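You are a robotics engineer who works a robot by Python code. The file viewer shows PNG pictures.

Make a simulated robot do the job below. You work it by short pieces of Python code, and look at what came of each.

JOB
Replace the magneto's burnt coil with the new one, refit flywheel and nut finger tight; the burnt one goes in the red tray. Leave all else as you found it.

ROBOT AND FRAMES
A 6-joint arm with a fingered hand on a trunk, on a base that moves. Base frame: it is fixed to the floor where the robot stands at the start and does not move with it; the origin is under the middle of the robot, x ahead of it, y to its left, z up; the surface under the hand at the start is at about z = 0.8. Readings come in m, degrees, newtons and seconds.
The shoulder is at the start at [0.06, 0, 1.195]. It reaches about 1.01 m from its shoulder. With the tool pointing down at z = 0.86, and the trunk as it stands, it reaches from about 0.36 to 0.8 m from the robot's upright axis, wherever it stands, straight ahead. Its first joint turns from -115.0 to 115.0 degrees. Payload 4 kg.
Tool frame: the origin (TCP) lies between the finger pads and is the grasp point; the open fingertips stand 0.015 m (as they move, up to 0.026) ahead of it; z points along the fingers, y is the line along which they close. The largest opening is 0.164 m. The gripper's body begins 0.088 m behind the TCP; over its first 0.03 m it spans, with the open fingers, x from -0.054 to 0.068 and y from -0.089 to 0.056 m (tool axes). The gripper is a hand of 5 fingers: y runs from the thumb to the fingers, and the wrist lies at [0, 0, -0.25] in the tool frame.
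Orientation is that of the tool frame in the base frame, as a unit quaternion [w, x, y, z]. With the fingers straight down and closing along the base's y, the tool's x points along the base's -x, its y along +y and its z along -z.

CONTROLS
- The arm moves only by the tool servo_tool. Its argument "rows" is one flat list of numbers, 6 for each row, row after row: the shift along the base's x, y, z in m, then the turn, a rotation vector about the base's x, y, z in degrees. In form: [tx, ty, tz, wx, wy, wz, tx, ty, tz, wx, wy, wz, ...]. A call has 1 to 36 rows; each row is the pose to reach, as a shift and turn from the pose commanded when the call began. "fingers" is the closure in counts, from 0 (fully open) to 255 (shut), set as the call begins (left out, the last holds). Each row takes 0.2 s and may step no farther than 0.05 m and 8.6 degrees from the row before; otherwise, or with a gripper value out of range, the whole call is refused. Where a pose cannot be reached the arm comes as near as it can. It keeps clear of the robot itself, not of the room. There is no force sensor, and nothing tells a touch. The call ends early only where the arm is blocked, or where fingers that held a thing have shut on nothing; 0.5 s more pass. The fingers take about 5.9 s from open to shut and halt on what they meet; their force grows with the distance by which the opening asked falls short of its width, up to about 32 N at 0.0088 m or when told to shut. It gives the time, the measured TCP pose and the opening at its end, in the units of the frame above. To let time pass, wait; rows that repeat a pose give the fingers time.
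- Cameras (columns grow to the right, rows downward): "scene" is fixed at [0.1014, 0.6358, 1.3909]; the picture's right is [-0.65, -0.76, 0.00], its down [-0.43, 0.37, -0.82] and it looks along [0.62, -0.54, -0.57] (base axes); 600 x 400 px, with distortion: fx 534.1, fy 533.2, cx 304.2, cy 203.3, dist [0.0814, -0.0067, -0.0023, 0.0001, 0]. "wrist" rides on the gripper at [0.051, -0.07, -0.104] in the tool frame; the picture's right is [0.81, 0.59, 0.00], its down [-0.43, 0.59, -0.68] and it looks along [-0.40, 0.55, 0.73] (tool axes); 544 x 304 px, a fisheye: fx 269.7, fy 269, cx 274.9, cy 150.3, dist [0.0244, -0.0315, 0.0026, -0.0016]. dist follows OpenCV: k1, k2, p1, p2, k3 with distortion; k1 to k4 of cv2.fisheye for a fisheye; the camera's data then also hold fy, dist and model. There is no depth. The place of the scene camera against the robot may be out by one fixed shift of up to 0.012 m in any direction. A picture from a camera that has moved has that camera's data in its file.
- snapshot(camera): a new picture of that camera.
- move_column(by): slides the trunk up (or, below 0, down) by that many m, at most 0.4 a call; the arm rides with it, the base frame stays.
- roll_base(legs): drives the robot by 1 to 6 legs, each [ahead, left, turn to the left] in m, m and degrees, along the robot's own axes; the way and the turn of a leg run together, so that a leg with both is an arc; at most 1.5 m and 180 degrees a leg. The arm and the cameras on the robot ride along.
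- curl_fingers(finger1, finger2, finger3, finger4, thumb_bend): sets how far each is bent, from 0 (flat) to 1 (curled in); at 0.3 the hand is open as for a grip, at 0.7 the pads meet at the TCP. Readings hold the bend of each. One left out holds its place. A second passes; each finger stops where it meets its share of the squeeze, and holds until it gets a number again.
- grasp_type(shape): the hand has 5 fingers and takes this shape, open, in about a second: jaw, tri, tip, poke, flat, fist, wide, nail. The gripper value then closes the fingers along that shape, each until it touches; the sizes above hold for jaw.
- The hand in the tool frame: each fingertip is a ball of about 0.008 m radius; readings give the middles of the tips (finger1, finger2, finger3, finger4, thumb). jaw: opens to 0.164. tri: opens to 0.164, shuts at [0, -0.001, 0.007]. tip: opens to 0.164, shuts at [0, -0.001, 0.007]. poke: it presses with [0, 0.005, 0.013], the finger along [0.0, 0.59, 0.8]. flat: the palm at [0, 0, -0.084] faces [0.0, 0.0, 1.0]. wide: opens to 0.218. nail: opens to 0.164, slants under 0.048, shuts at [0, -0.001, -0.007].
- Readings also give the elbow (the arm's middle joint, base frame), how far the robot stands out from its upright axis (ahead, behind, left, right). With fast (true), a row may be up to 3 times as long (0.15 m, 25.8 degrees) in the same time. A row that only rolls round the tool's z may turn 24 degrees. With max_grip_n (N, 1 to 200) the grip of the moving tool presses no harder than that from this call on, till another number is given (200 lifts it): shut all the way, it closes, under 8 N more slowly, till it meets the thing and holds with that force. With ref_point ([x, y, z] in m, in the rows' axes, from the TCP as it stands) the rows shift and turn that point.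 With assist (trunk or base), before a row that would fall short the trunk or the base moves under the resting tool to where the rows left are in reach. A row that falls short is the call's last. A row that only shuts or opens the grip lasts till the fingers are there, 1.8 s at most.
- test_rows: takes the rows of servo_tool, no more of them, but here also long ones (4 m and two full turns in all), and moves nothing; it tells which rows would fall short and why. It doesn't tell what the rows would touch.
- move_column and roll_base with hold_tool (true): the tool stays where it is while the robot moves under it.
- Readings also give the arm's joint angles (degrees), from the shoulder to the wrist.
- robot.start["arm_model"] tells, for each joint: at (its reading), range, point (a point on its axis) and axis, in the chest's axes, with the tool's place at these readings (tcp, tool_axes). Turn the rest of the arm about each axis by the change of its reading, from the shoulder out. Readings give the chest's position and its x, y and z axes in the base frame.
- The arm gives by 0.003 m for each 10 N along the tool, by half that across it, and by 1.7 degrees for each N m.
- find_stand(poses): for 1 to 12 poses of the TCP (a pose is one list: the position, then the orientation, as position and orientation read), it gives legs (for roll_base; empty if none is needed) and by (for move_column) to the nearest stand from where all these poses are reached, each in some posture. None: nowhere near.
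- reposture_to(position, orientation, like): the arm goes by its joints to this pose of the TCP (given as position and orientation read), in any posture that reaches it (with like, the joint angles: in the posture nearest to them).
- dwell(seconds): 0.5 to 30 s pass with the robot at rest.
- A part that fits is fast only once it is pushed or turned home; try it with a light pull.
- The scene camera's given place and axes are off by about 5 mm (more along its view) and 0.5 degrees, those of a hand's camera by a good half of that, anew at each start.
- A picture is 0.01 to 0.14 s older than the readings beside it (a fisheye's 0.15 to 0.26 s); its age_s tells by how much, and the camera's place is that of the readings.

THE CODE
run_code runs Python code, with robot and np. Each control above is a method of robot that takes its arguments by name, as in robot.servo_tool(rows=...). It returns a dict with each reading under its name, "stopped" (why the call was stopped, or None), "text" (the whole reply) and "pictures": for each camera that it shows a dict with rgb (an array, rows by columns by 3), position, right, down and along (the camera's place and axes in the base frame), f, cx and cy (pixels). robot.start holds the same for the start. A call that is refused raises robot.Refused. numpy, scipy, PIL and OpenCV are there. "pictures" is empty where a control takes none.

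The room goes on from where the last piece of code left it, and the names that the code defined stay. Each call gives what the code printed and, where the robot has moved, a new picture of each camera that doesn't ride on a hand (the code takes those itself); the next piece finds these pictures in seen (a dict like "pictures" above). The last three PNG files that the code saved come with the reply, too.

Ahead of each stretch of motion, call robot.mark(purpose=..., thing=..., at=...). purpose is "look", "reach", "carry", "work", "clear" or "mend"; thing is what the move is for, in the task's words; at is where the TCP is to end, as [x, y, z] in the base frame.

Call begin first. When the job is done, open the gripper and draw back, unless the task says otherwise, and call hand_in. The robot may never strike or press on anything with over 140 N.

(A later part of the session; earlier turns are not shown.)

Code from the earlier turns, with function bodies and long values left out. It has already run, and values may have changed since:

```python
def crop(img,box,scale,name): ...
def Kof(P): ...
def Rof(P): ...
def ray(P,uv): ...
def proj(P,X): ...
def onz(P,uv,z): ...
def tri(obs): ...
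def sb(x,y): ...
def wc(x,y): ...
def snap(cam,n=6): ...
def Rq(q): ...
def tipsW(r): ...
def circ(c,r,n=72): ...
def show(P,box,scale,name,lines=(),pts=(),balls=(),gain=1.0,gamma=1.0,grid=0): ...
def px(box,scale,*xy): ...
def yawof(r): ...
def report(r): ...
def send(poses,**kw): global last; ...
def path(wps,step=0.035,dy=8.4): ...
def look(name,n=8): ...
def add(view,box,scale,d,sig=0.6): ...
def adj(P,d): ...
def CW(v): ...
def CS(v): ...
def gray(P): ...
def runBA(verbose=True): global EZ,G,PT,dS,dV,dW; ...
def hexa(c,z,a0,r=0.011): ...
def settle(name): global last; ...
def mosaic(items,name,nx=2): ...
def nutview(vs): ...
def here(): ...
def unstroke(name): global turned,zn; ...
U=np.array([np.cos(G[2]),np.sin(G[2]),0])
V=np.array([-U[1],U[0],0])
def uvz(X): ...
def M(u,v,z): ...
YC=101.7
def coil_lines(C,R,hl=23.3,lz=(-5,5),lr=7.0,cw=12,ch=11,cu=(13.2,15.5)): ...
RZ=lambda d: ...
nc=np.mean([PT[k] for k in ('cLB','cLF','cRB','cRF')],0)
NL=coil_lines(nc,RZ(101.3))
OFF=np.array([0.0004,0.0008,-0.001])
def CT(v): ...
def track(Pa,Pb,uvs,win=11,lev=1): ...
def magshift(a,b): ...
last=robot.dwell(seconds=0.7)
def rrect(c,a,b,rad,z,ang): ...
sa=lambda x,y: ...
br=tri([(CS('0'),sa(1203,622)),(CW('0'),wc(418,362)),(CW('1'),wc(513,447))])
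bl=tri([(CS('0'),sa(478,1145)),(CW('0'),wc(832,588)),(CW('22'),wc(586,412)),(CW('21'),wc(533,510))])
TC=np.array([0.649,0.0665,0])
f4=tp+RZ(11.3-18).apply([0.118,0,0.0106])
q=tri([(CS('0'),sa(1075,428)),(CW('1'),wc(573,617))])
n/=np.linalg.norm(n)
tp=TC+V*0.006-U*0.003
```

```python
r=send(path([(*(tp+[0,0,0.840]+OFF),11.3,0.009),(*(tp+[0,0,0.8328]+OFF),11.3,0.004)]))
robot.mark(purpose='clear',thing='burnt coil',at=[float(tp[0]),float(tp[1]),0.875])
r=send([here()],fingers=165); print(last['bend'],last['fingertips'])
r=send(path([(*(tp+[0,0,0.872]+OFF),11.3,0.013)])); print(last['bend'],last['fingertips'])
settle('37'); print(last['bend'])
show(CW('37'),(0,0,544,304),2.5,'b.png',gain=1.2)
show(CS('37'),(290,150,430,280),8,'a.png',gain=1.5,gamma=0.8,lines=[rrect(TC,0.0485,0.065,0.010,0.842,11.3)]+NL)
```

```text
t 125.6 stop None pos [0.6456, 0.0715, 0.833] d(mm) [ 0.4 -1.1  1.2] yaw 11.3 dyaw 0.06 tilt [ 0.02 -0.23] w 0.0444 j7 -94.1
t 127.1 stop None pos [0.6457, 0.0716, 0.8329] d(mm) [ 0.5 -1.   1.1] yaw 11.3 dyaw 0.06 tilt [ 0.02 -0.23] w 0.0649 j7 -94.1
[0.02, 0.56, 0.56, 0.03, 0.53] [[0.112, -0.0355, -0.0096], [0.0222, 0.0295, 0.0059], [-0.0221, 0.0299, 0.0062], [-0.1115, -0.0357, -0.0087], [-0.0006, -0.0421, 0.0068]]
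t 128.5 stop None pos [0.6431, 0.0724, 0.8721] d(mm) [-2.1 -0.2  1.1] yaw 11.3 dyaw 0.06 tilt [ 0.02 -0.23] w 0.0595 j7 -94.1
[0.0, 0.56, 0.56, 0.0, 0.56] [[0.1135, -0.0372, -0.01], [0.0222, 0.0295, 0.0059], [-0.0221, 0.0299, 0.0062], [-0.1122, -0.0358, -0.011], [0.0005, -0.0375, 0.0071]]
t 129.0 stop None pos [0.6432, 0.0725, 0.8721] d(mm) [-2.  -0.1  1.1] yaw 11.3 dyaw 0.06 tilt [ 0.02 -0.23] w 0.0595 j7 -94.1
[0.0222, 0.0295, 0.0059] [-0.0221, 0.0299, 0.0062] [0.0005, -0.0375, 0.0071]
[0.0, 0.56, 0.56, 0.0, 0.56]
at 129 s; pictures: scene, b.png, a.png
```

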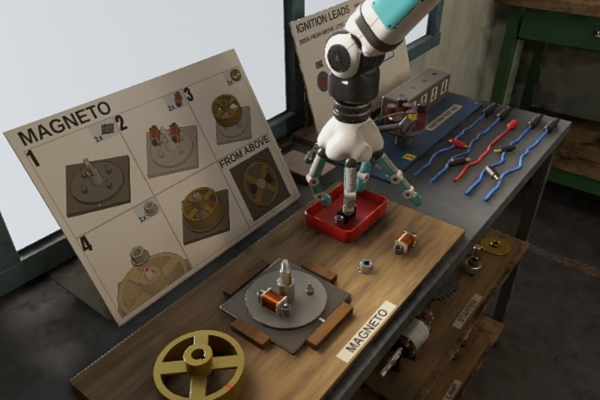

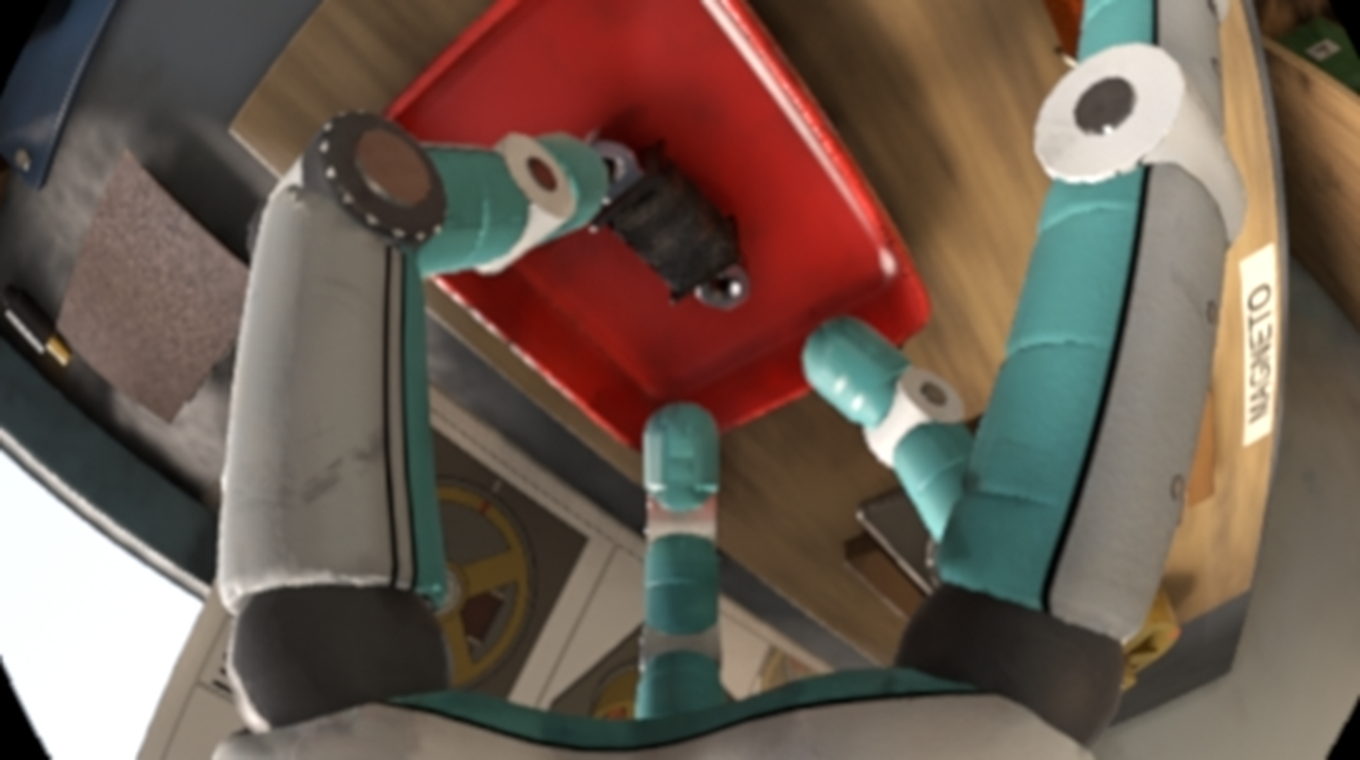

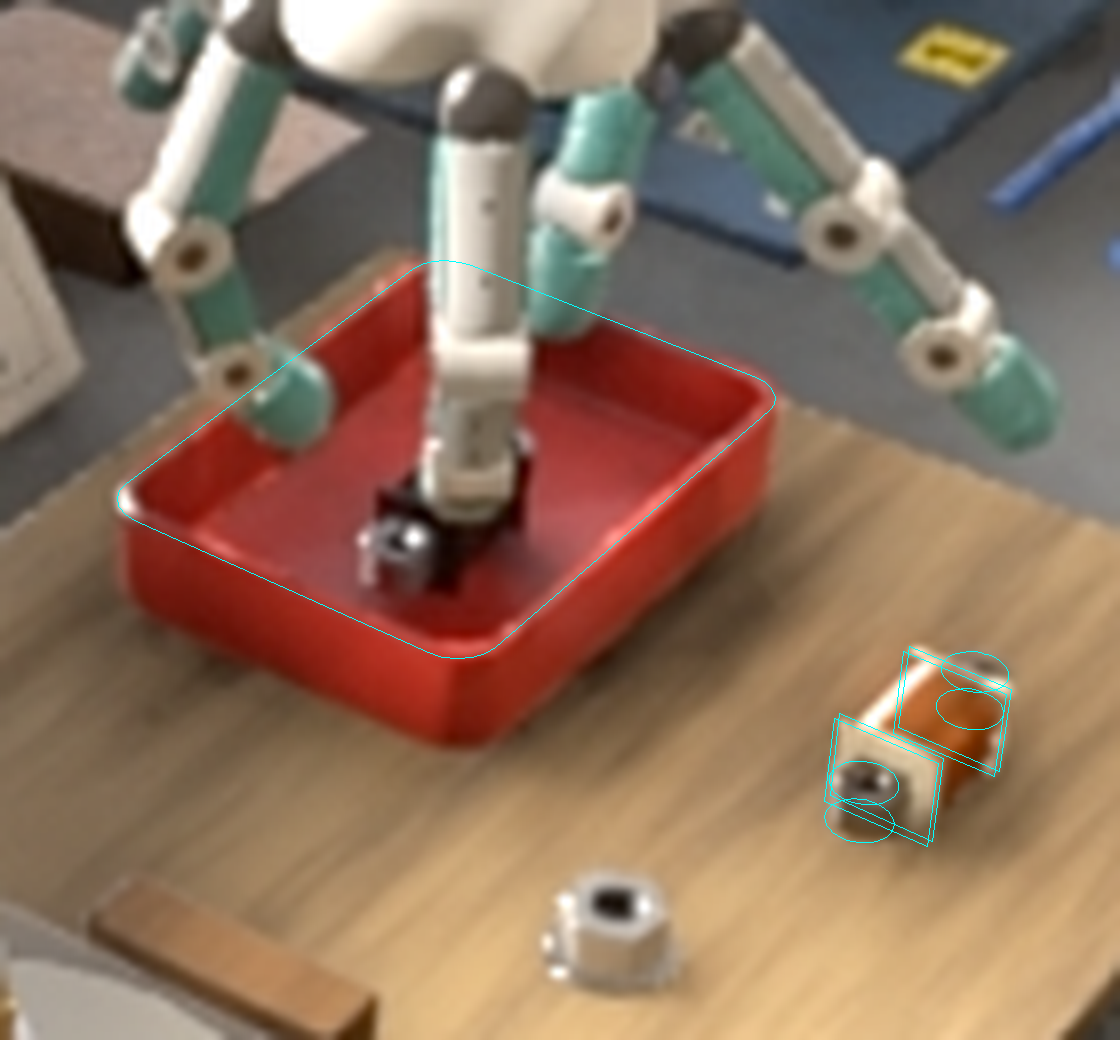

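```python
rel=lambda X: np.round(np.array([(X-nc)@U,(X-nc)@V,X[2]])*1000,1)
a,e=tri([(CW('37'),wc(722,288)),(CS('37'),px((290,150),8,398,538))]); print(rel(a),e)
b=onz(CW('37'),wc(609,167),a[2]); print(rel(b))
print(rel(TC-U*0.0485))
BL=coil_lines((a+b)/2-[0,0,0.005],RZ(np.degrees(np.arctan2(*(a-b)[1::-1]))),hl=23,cw=11.5)
show(CW('37'),(200,30,330,150),8,'b.png',gain=1.4,gamma=0.8,lines=BL)
print(uvz(onz(CS('36'),px((240,130),6,420,920),0.8465)))
```

```text
[120.5  16.  833. ] [array([ 0.3, -0.4]), array([-0.1, -0.1])]
[122.1 -28.2 833. ]
[75.  -9.2  0. ]
[-23.9 -27.1 846.5]
at 129 s; pictures: b.png
```

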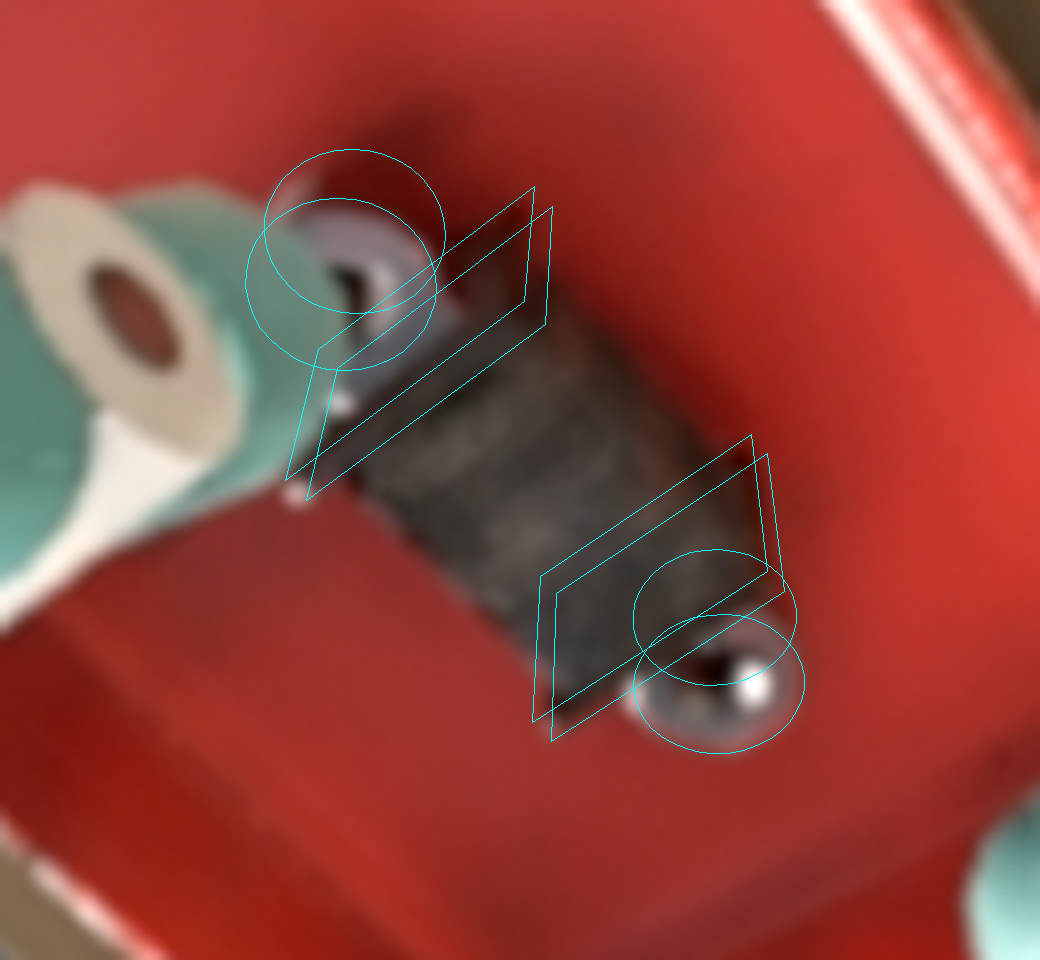

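```python
gp=np.array([nc[0],nc[1],0])+V*0.006
robot.mark(purpose='reach',thing='new coil',at=[float(gp[0]),float(gp[1]),0.832])
r=send(path([(*(gp+U*0.015+[0,0,0.870]+OFF),11.3),(*(gp+[0,0,0.855]+OFF),11.3,0.012)]),fingers=122)
settle('38'); print(last['bend'])
NL=coil_lines(nc,RZ(101.3),hl=23,cw=11.5)
show(CT('38'),(170,30,350,170),7,'b.png',gain=1.2,lines=coil_lines(np.array([0,-0.006,last['position'][2]-0.8232]),RZ(90),hl=23,cw=11.5))
show(CS('38'),(300,150,450,280),8,'a.png',gain=1.5,gamma=0.8,lines=NL,balls=tipsW(last))
```

```text
t 130.5 stop None pos [0.5249, 0.0566, 0.8553] d(mm) [-0.5 -0.6  1.3] yaw 11.3 dyaw 0.06 tilt [-0.23 -0.02] w 0.0854 j7 -94.8
t 131.0 stop None pos [0.525, 0.0567, 0.8554] d(mm) [-0.4 -0.5  1.4] yaw 11.3 dyaw 0.06 tilt [-0.23 -0.02] w 0.0854 j7 -94.8
[0.0302, 0.0416, 0.0062] [-0.0301, 0.0413, 0.0061] [-0.0001, -0.05, 0.0071]
[0.0, 0.49, 0.49, 0.0, 0.49]
at 131 s; pictures: scene, b.png, a.png
```

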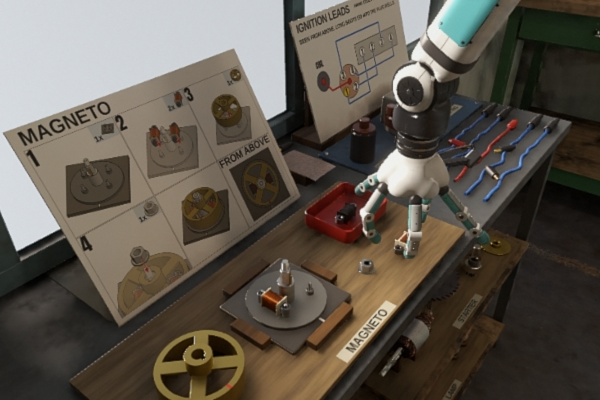

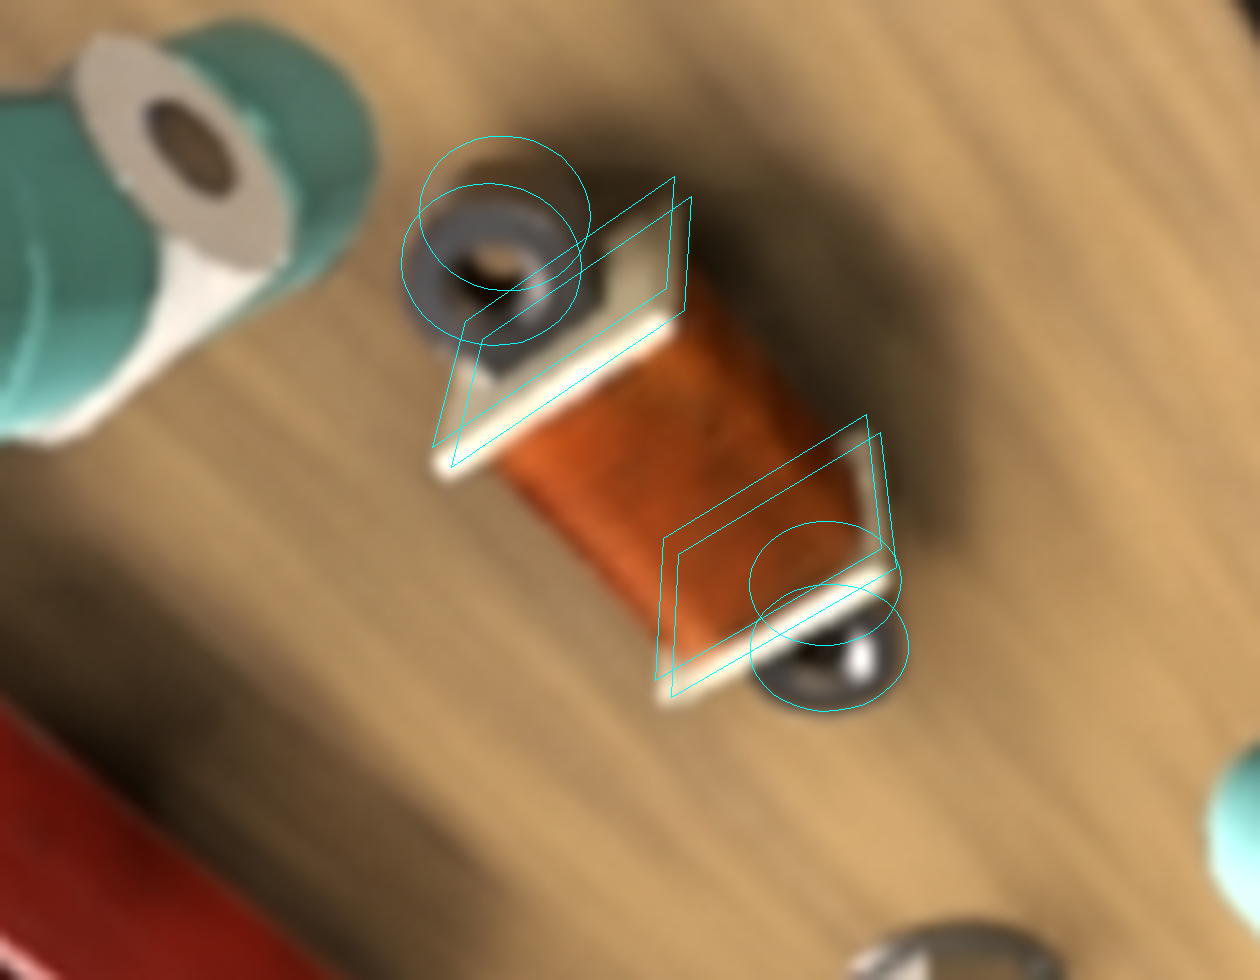

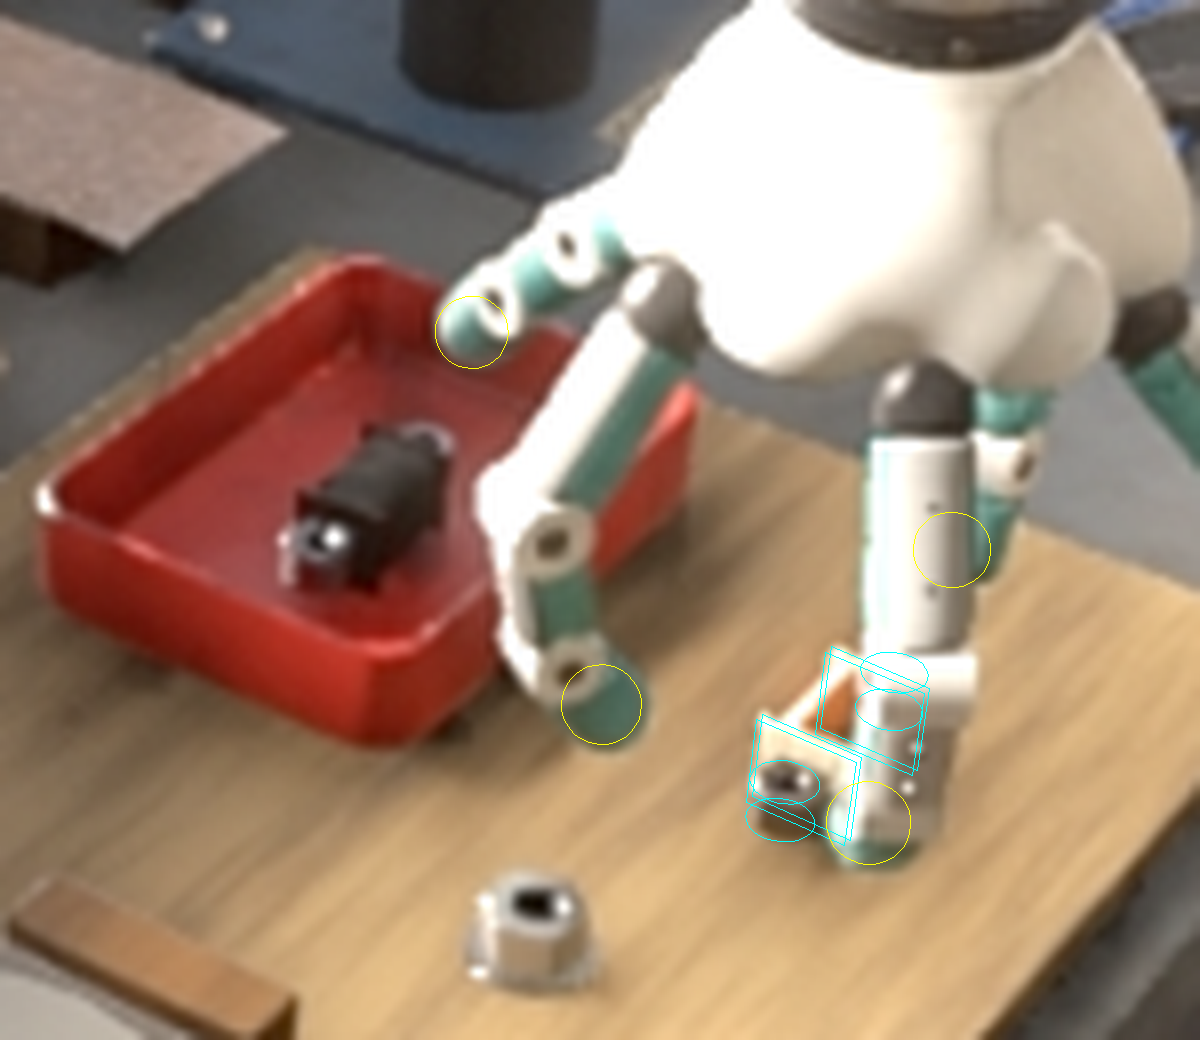

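```python
gp=gp+U*0.0005+V*0.001
r=send(path([(*(gp+[0,0,0.8318]+OFF),11.3,0.008)]))
r=send([here()],fingers=158,max_grip_n=3); print(last['bend'],last['fingertips'])
settle('39'); print(last['bend'])
show(CT('39'),(130,0,390,210),5,'b.png',gain=1.2,balls=np.array(last['fingertips']),lines=coil_lines(np.array([0,-0.006,last['position'][2]-0.8232]),RZ(90),hl=23,cw=11.5))
show(CS('39'),(300,150,450,280),8,'a.png',gain=1.5,gamma=0.8,lines=NL,balls=tipsW(last))
```

```text
t 132.0 stop None pos [0.5252, 0.0568, 0.8315] d(mm) [-0.5 -1.5  0.7] yaw 11.3 dyaw 0.06 tilt [-0.23 -0.02] w 0.0854 j7 -94.6
t 133.5 stop None pos [0.5249, 0.0567, 0.8318] d(mm) [-0.8 -1.6  1. ] yaw 11.3 dyaw 0.06 tilt [-0.23 -0.02] w 0.0608 j7 -94.6
[0.08, 0.55, 0.55, 0.1, 0.55] [[0.11, -0.0354, -0.0084], [0.0235, 0.0317, 0.0067], [-0.022, 0.0306, 0.007], [-0.1088, -0.0346, -0.007], [-0.0006, -0.0386, 0.006]]
t 134.0 stop None pos [0.5249, 0.0568, 0.8318] d(mm) [-0.8 -1.5  1. ] yaw 11.3 dyaw 0.06 tilt [-0.23 -0.02] w 0.0613 j7 -94.6
[0.0229, 0.0316, 0.0075] [-0.0234, 0.0317, 0.0068] [0.0005, -0.0387, 0.0068]
[0.0, 0.55, 0.55, 0.0, 0.55]
at 134 s; pictures: scene, b.png, a.png
```

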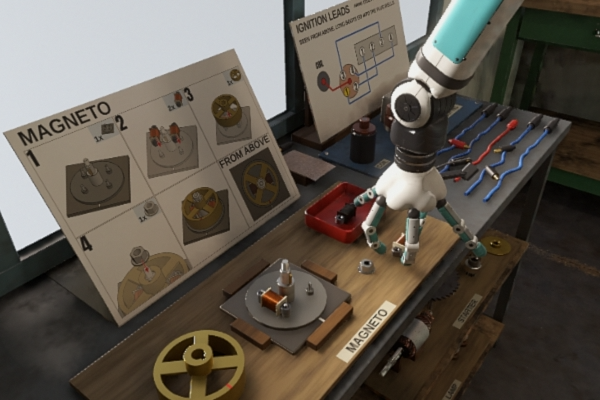

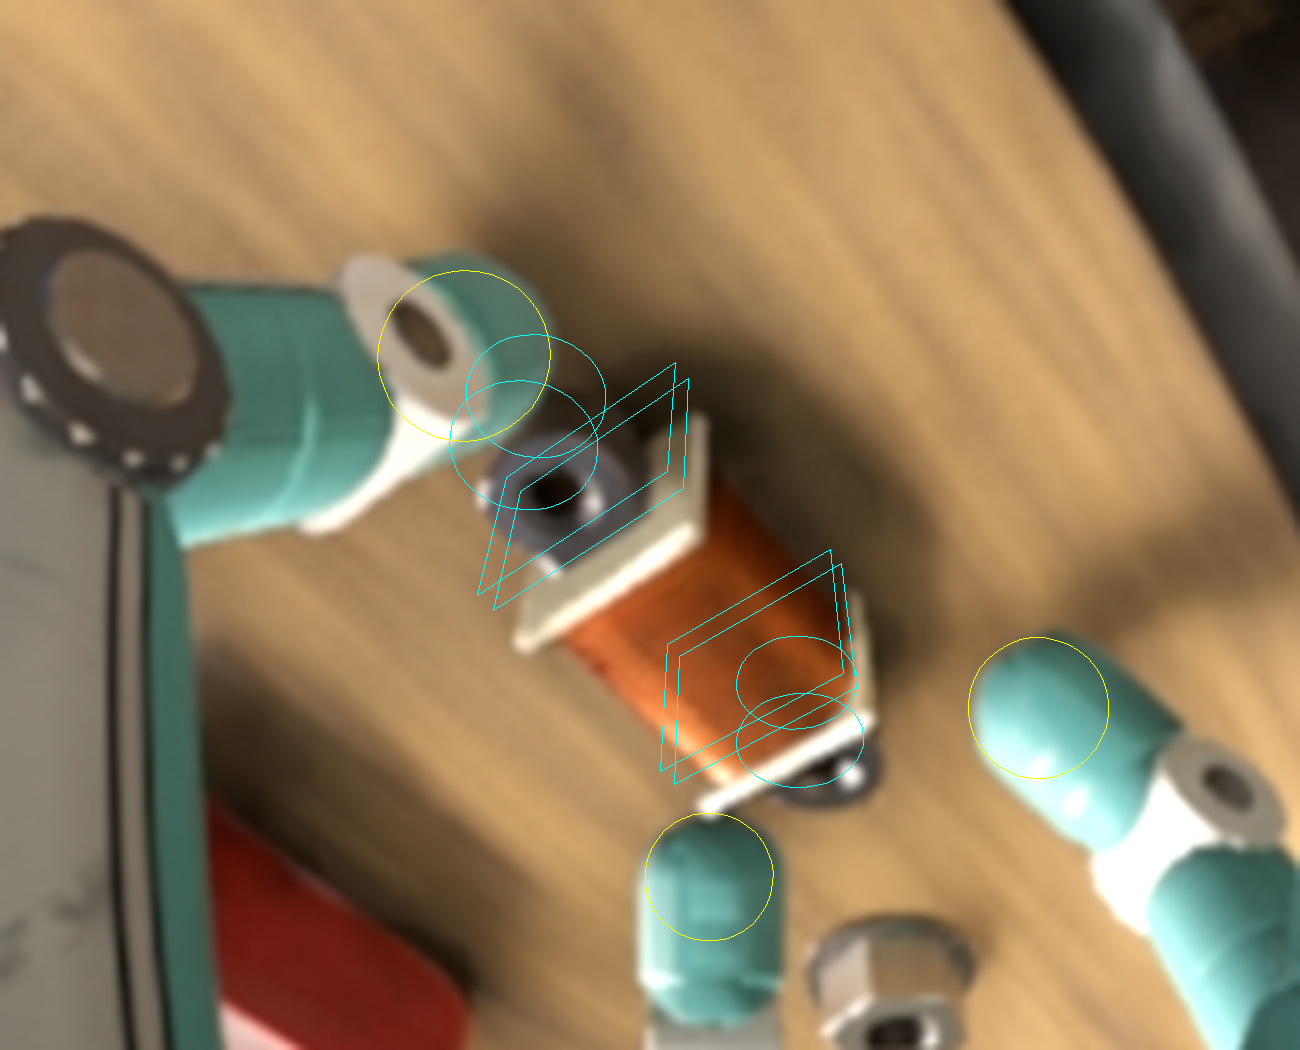

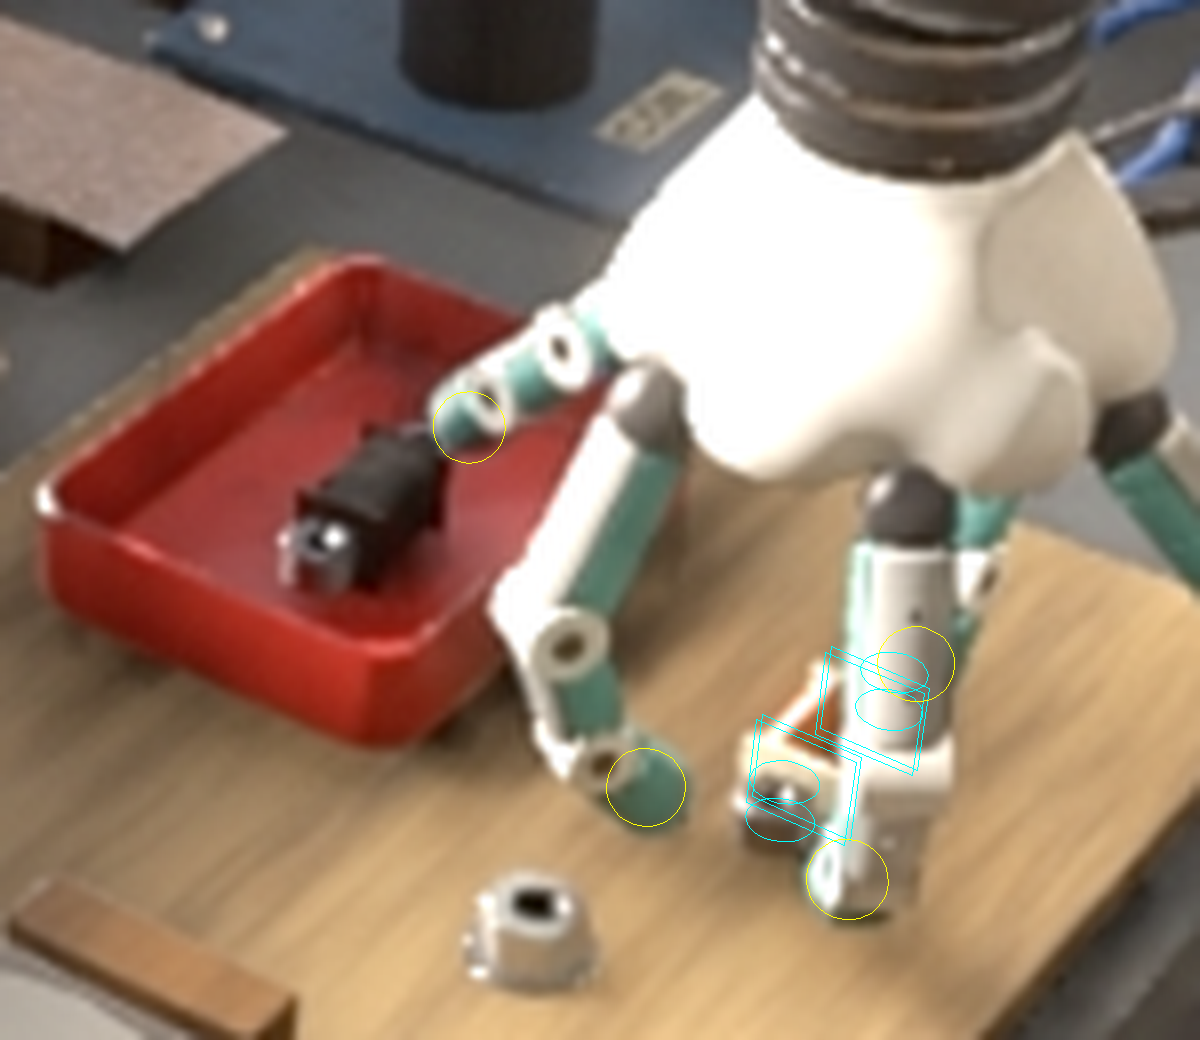

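```python
r=send([here()],max_grip_n=14)
last=robot.curl_fingers(finger2=0.64,finger3=0.64); print(last['bend'],last['fingertips'])
settle('40'); print(last['bend'])
show(CT('40'),(130,0,390,210),5,'b.png',gain=1.2,balls=np.array(last['fingertips']),lines=coil_lines(np.array([0,-0.002,0.008]),RZ(90),hl=23,cw=11.5))
```

```text
t 134.2 stop None pos [0.5249, 0.0568, 0.8318] d(mm) [-0.8 -1.5  1. ] yaw 11.3 dyaw 0.06 tilt [-0.23 -0.02] w 0.0613 j7 -94.6
[0.0, 0.61, 0.6, 0.0, 0.55] [[0.1119, -0.0351, -0.0096], [0.0151, 0.0194, 0.0078], [-0.0168, 0.0219, 0.0092], [-0.1112, -0.0358, -0.0096], [0.0005, -0.0387, 0.0068]]
t 136.0 stop None pos [0.5248, 0.0568, 0.8318] d(mm) [-0.9 -1.5  1. ] yaw 11.3 dyaw 0.06 tilt [-0.22 -0.14] w 0.099 j7 -94.6
[0.0127, 0.0152, 0.0074] [-0.0139, 0.0169, 0.0069] [-0.0001, -0.0413, 0.0073]
[0.0, 0.64, 0.63, 0.0, 0.55]
at 136 s; pictures: scene, b.png
```

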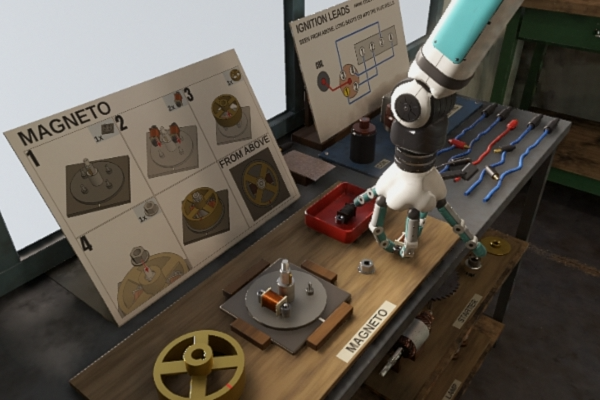

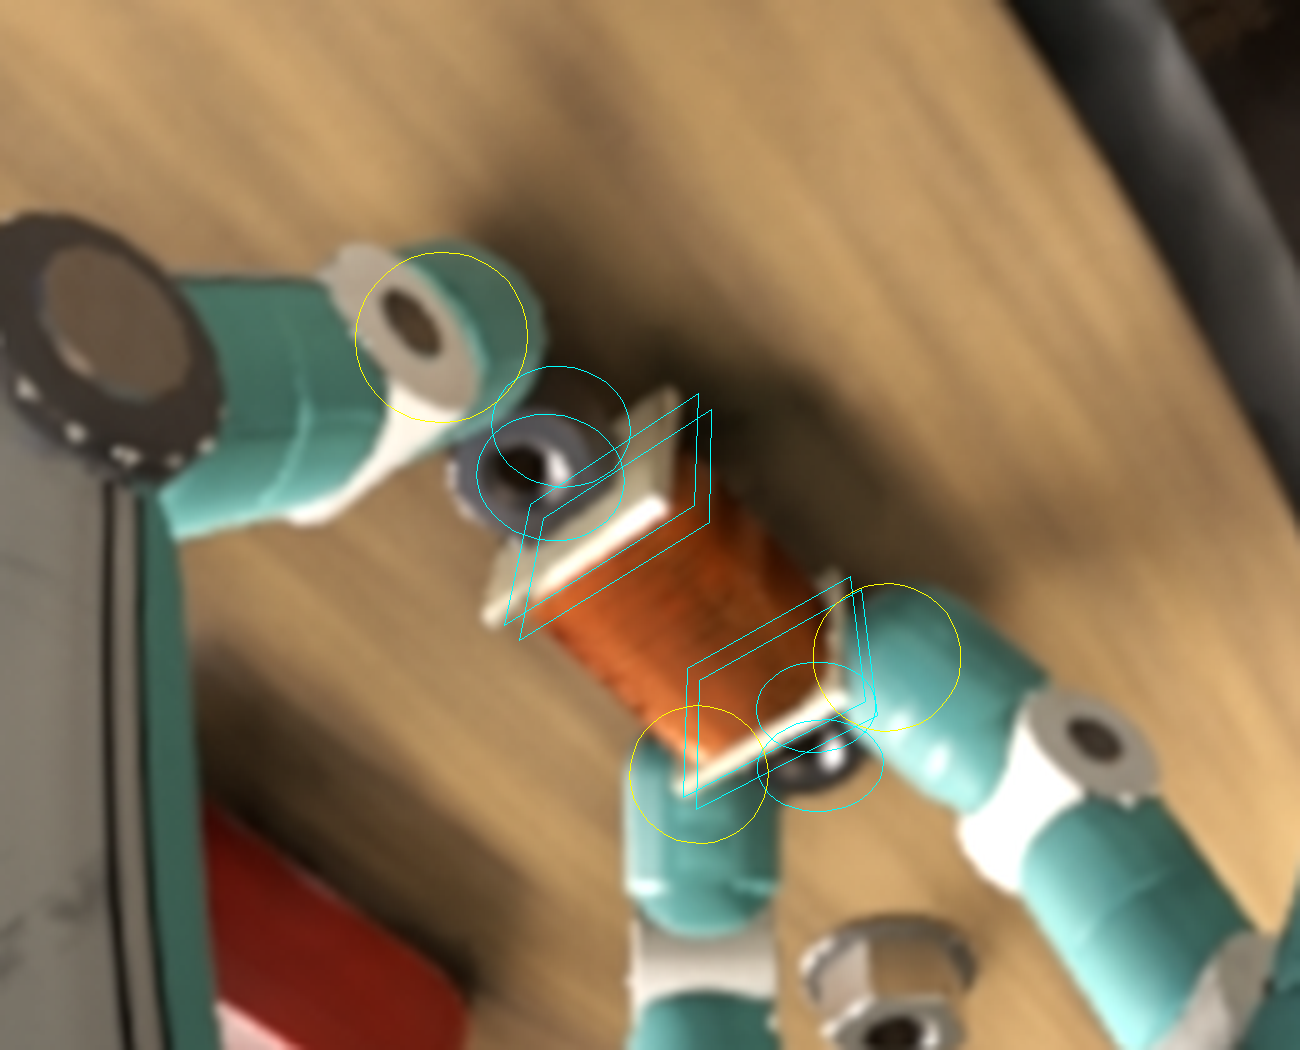

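```python
robot.mark(purpose='carry',thing='new coil',at=[float(x) for x in M(-4.5,-27,845)])
r=send(path([(*(gp+[0,0,0.842]+OFF),11.3,0.005),(*(gp+[0,0,0.862]+OFF),11.3,0.01)]))
settle('41'); print(last['bend'])
show(CT('41'),(190,50,340,190),8,'b.png',gain=1.2,lines=coil_lines(np.array([0,-0.0045,0.008]),RZ(90),hl=23,cw=11.5))
show(CS('41'),(350,180,450,280),10,'a.png',gain=1.5,gamma=0.8)
```

```text
t 137.5 stop None pos [0.5245, 0.056, 0.8634] d(mm) [-1.2 -2.3  2.4] yaw 11.3 dyaw 0.06 tilt [-0.23 -0.02] w 0.099 j7 -94.7
t 138.0 stop None pos [0.5249, 0.0562, 0.8631] d(mm) [-0.8 -2.1  2.1] yaw 11.3 dyaw 0.06 tilt [-0.23 -0.02] w 0.099 j7 -94.7
[0.0124, 0.0147, 0.0059] [-0.0128, 0.0172, 0.0068] [-0.0004, -0.0417, 0.0067]
[0.0, 0.64, 0.64, 0.0, 0.54]
at 138 s; pictures: scene, b.png, a.png
```

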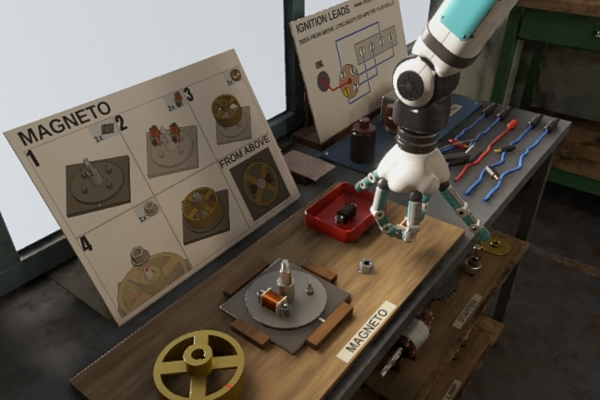

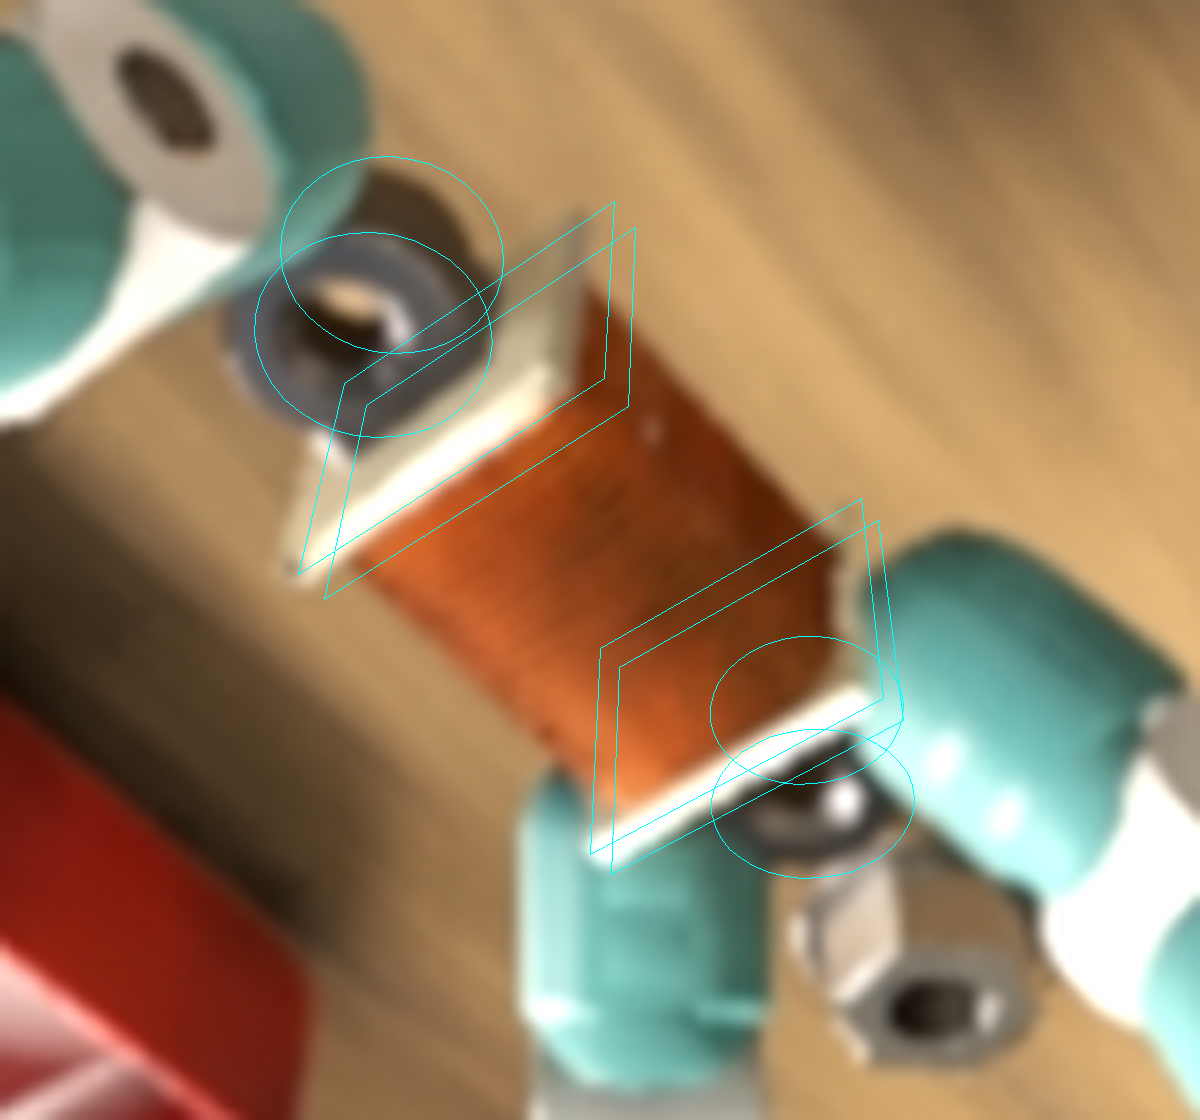

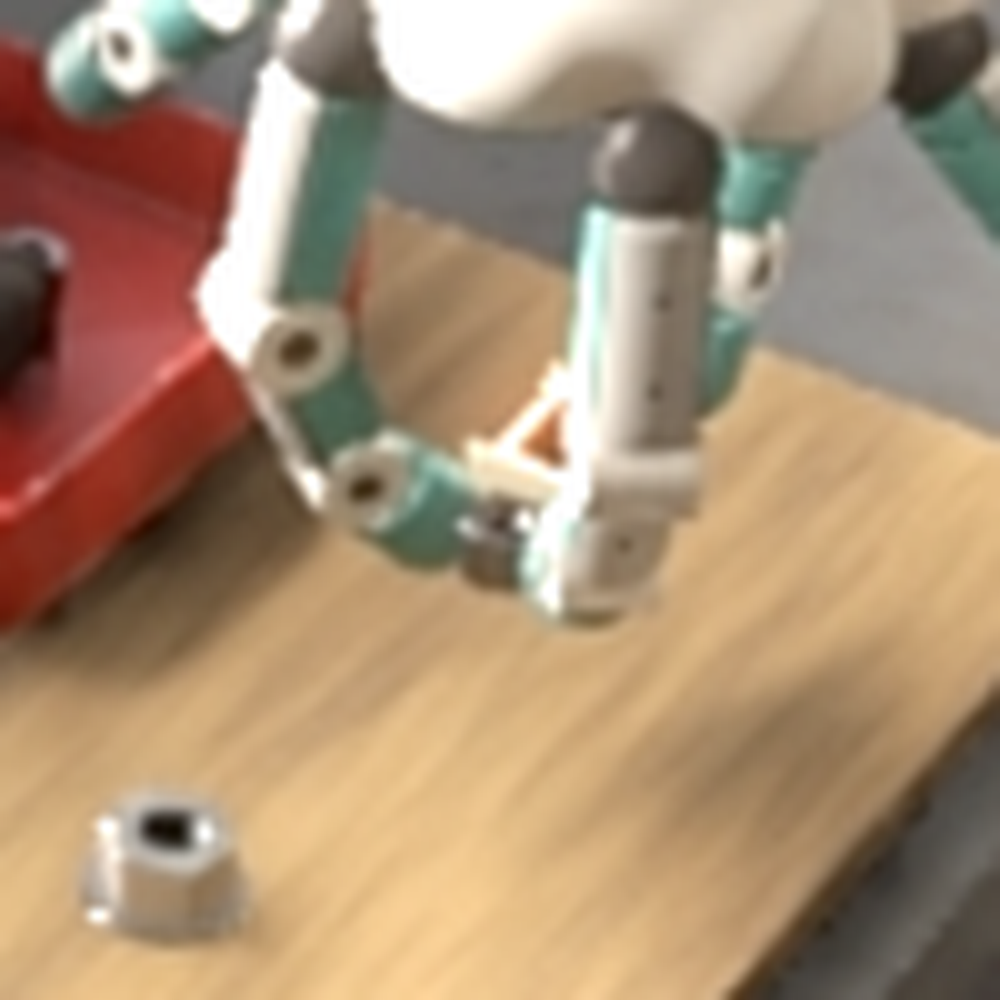

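```python
r=send(path([(*(gp+V*0.025+[0,0,0.893]+OFF),25,0.025),(*(M(-8,-50,912)+OFF),94),(*(M(-5,-29,905)+OFF),YC,0.02),(*(M(-5,-28,890)+OFF),YC,0.015)]))
settle('42'); print(last['bend'])
PINS=[M(s*23,-27,846.5) for s in (1,-1)]
show(CW('42'),(180,20,350,190),7,'b.png',gain=1.3,gamma=0.85,pts=PINS+[M(0,0,894.2)],lines=[circ(M(s*23,-27,832),0.0055) for s in (1,-1)]+[circ(M(0,0,824.5),0.06)])
show(CS('42'),(240,215,345,330),10,'a.png',gain=1.5,gamma=0.8,pts=PINS)
```

```text
t 141.3 stop None pos [0.5564, 0.253, 0.8913] d(mm) [-0.7 -0.9  2.3] yaw 101.7 dyaw -0.09 tilt [0.07 0.09] w 0.099 j7 -164.7
t 141.8 stop None pos [0.5566, 0.2527, 0.8911] d(mm) [-0.5 -1.2  2.1] yaw 101.7 dyaw -0.09 tilt [0.07 0.09] w 0.099 j7 -164.7
[0.0124, 0.0147, 0.0059] [-0.0128, 0.0172, 0.0068] [-0.0004, -0.0417, 0.0067]
[0.0, 0.64, 0.64, 0.0, 0.54]
at 142 s; pictures: scene, b.png, a.png
```

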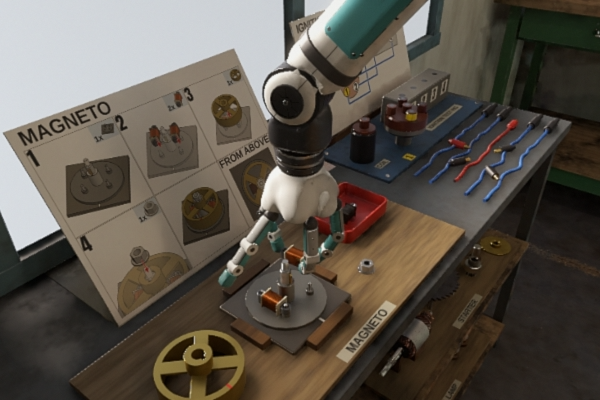

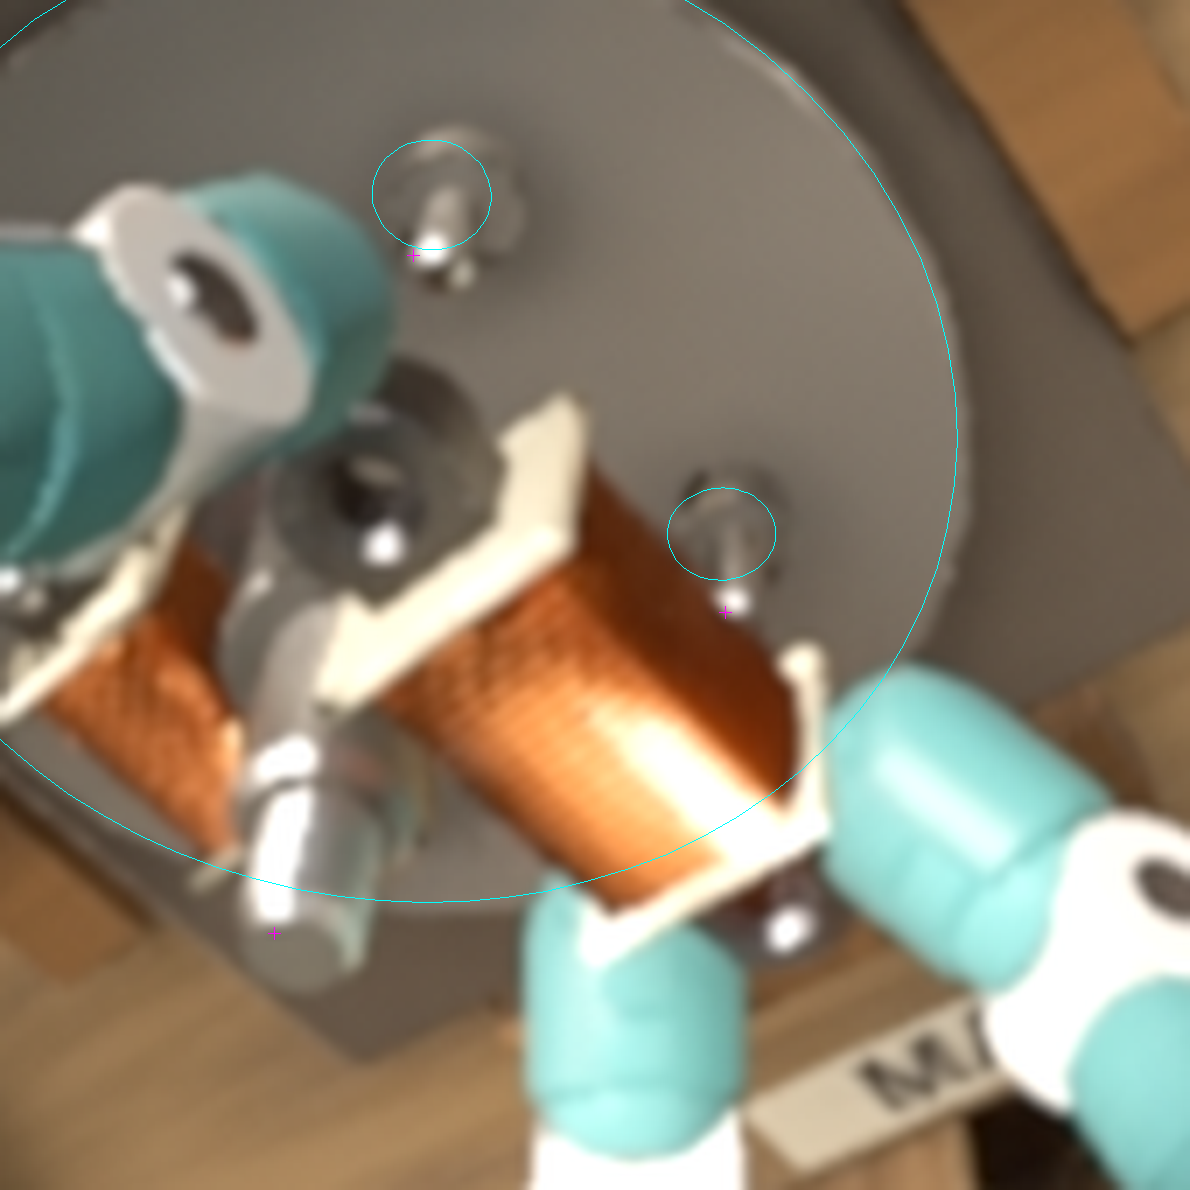

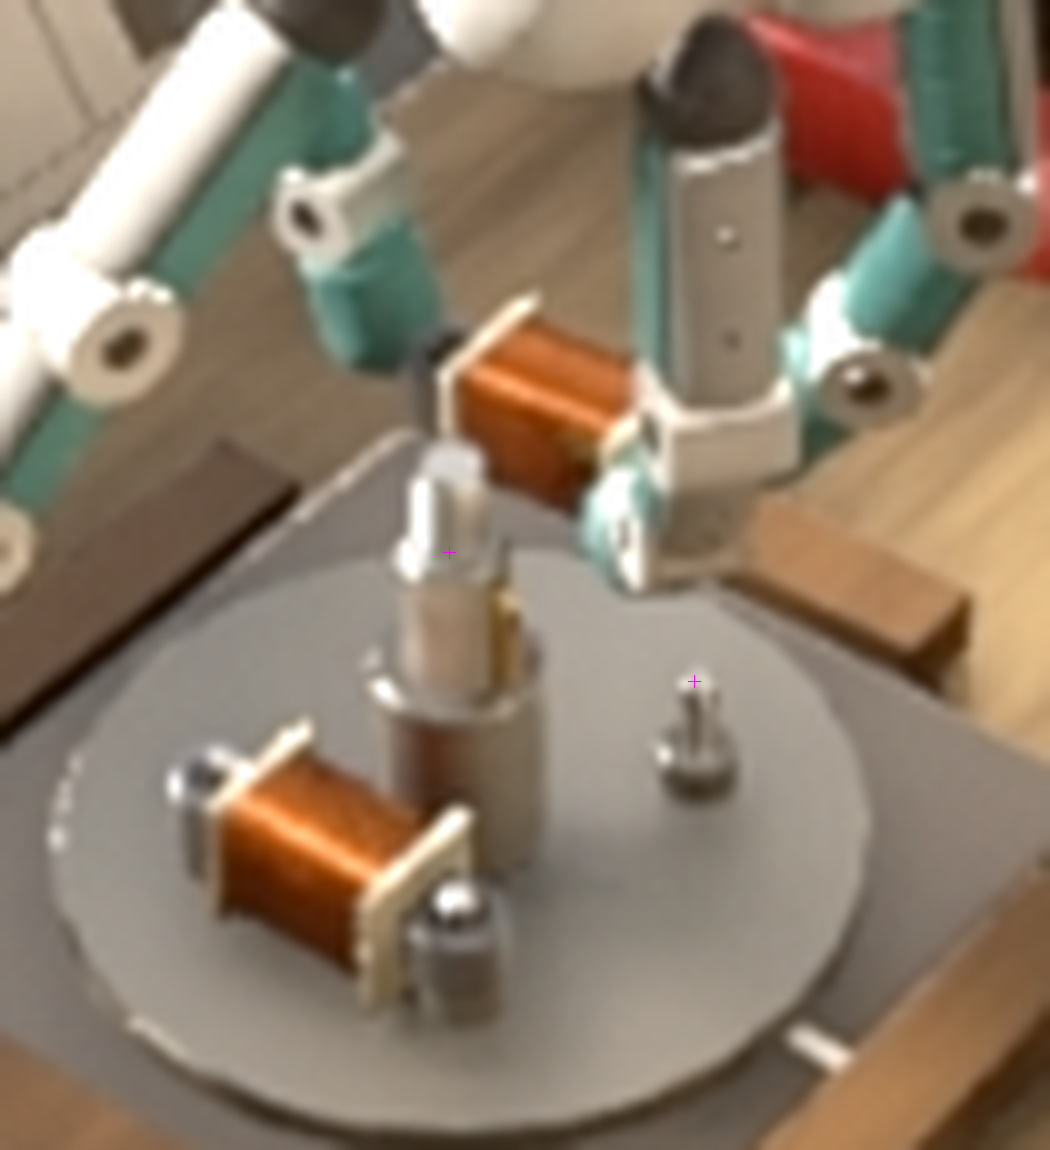

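```python
B=(215,65,315,170)
show(CT('39'),B,11,'a.png',gain=1.1)
show(CT('41'),B,11,'b.png',gain=1.1)
show(CT('42'),B,11,'c.png',gain=1.0)
```

```text
at 142 s; pictures: a.png, b.png, c.png
```

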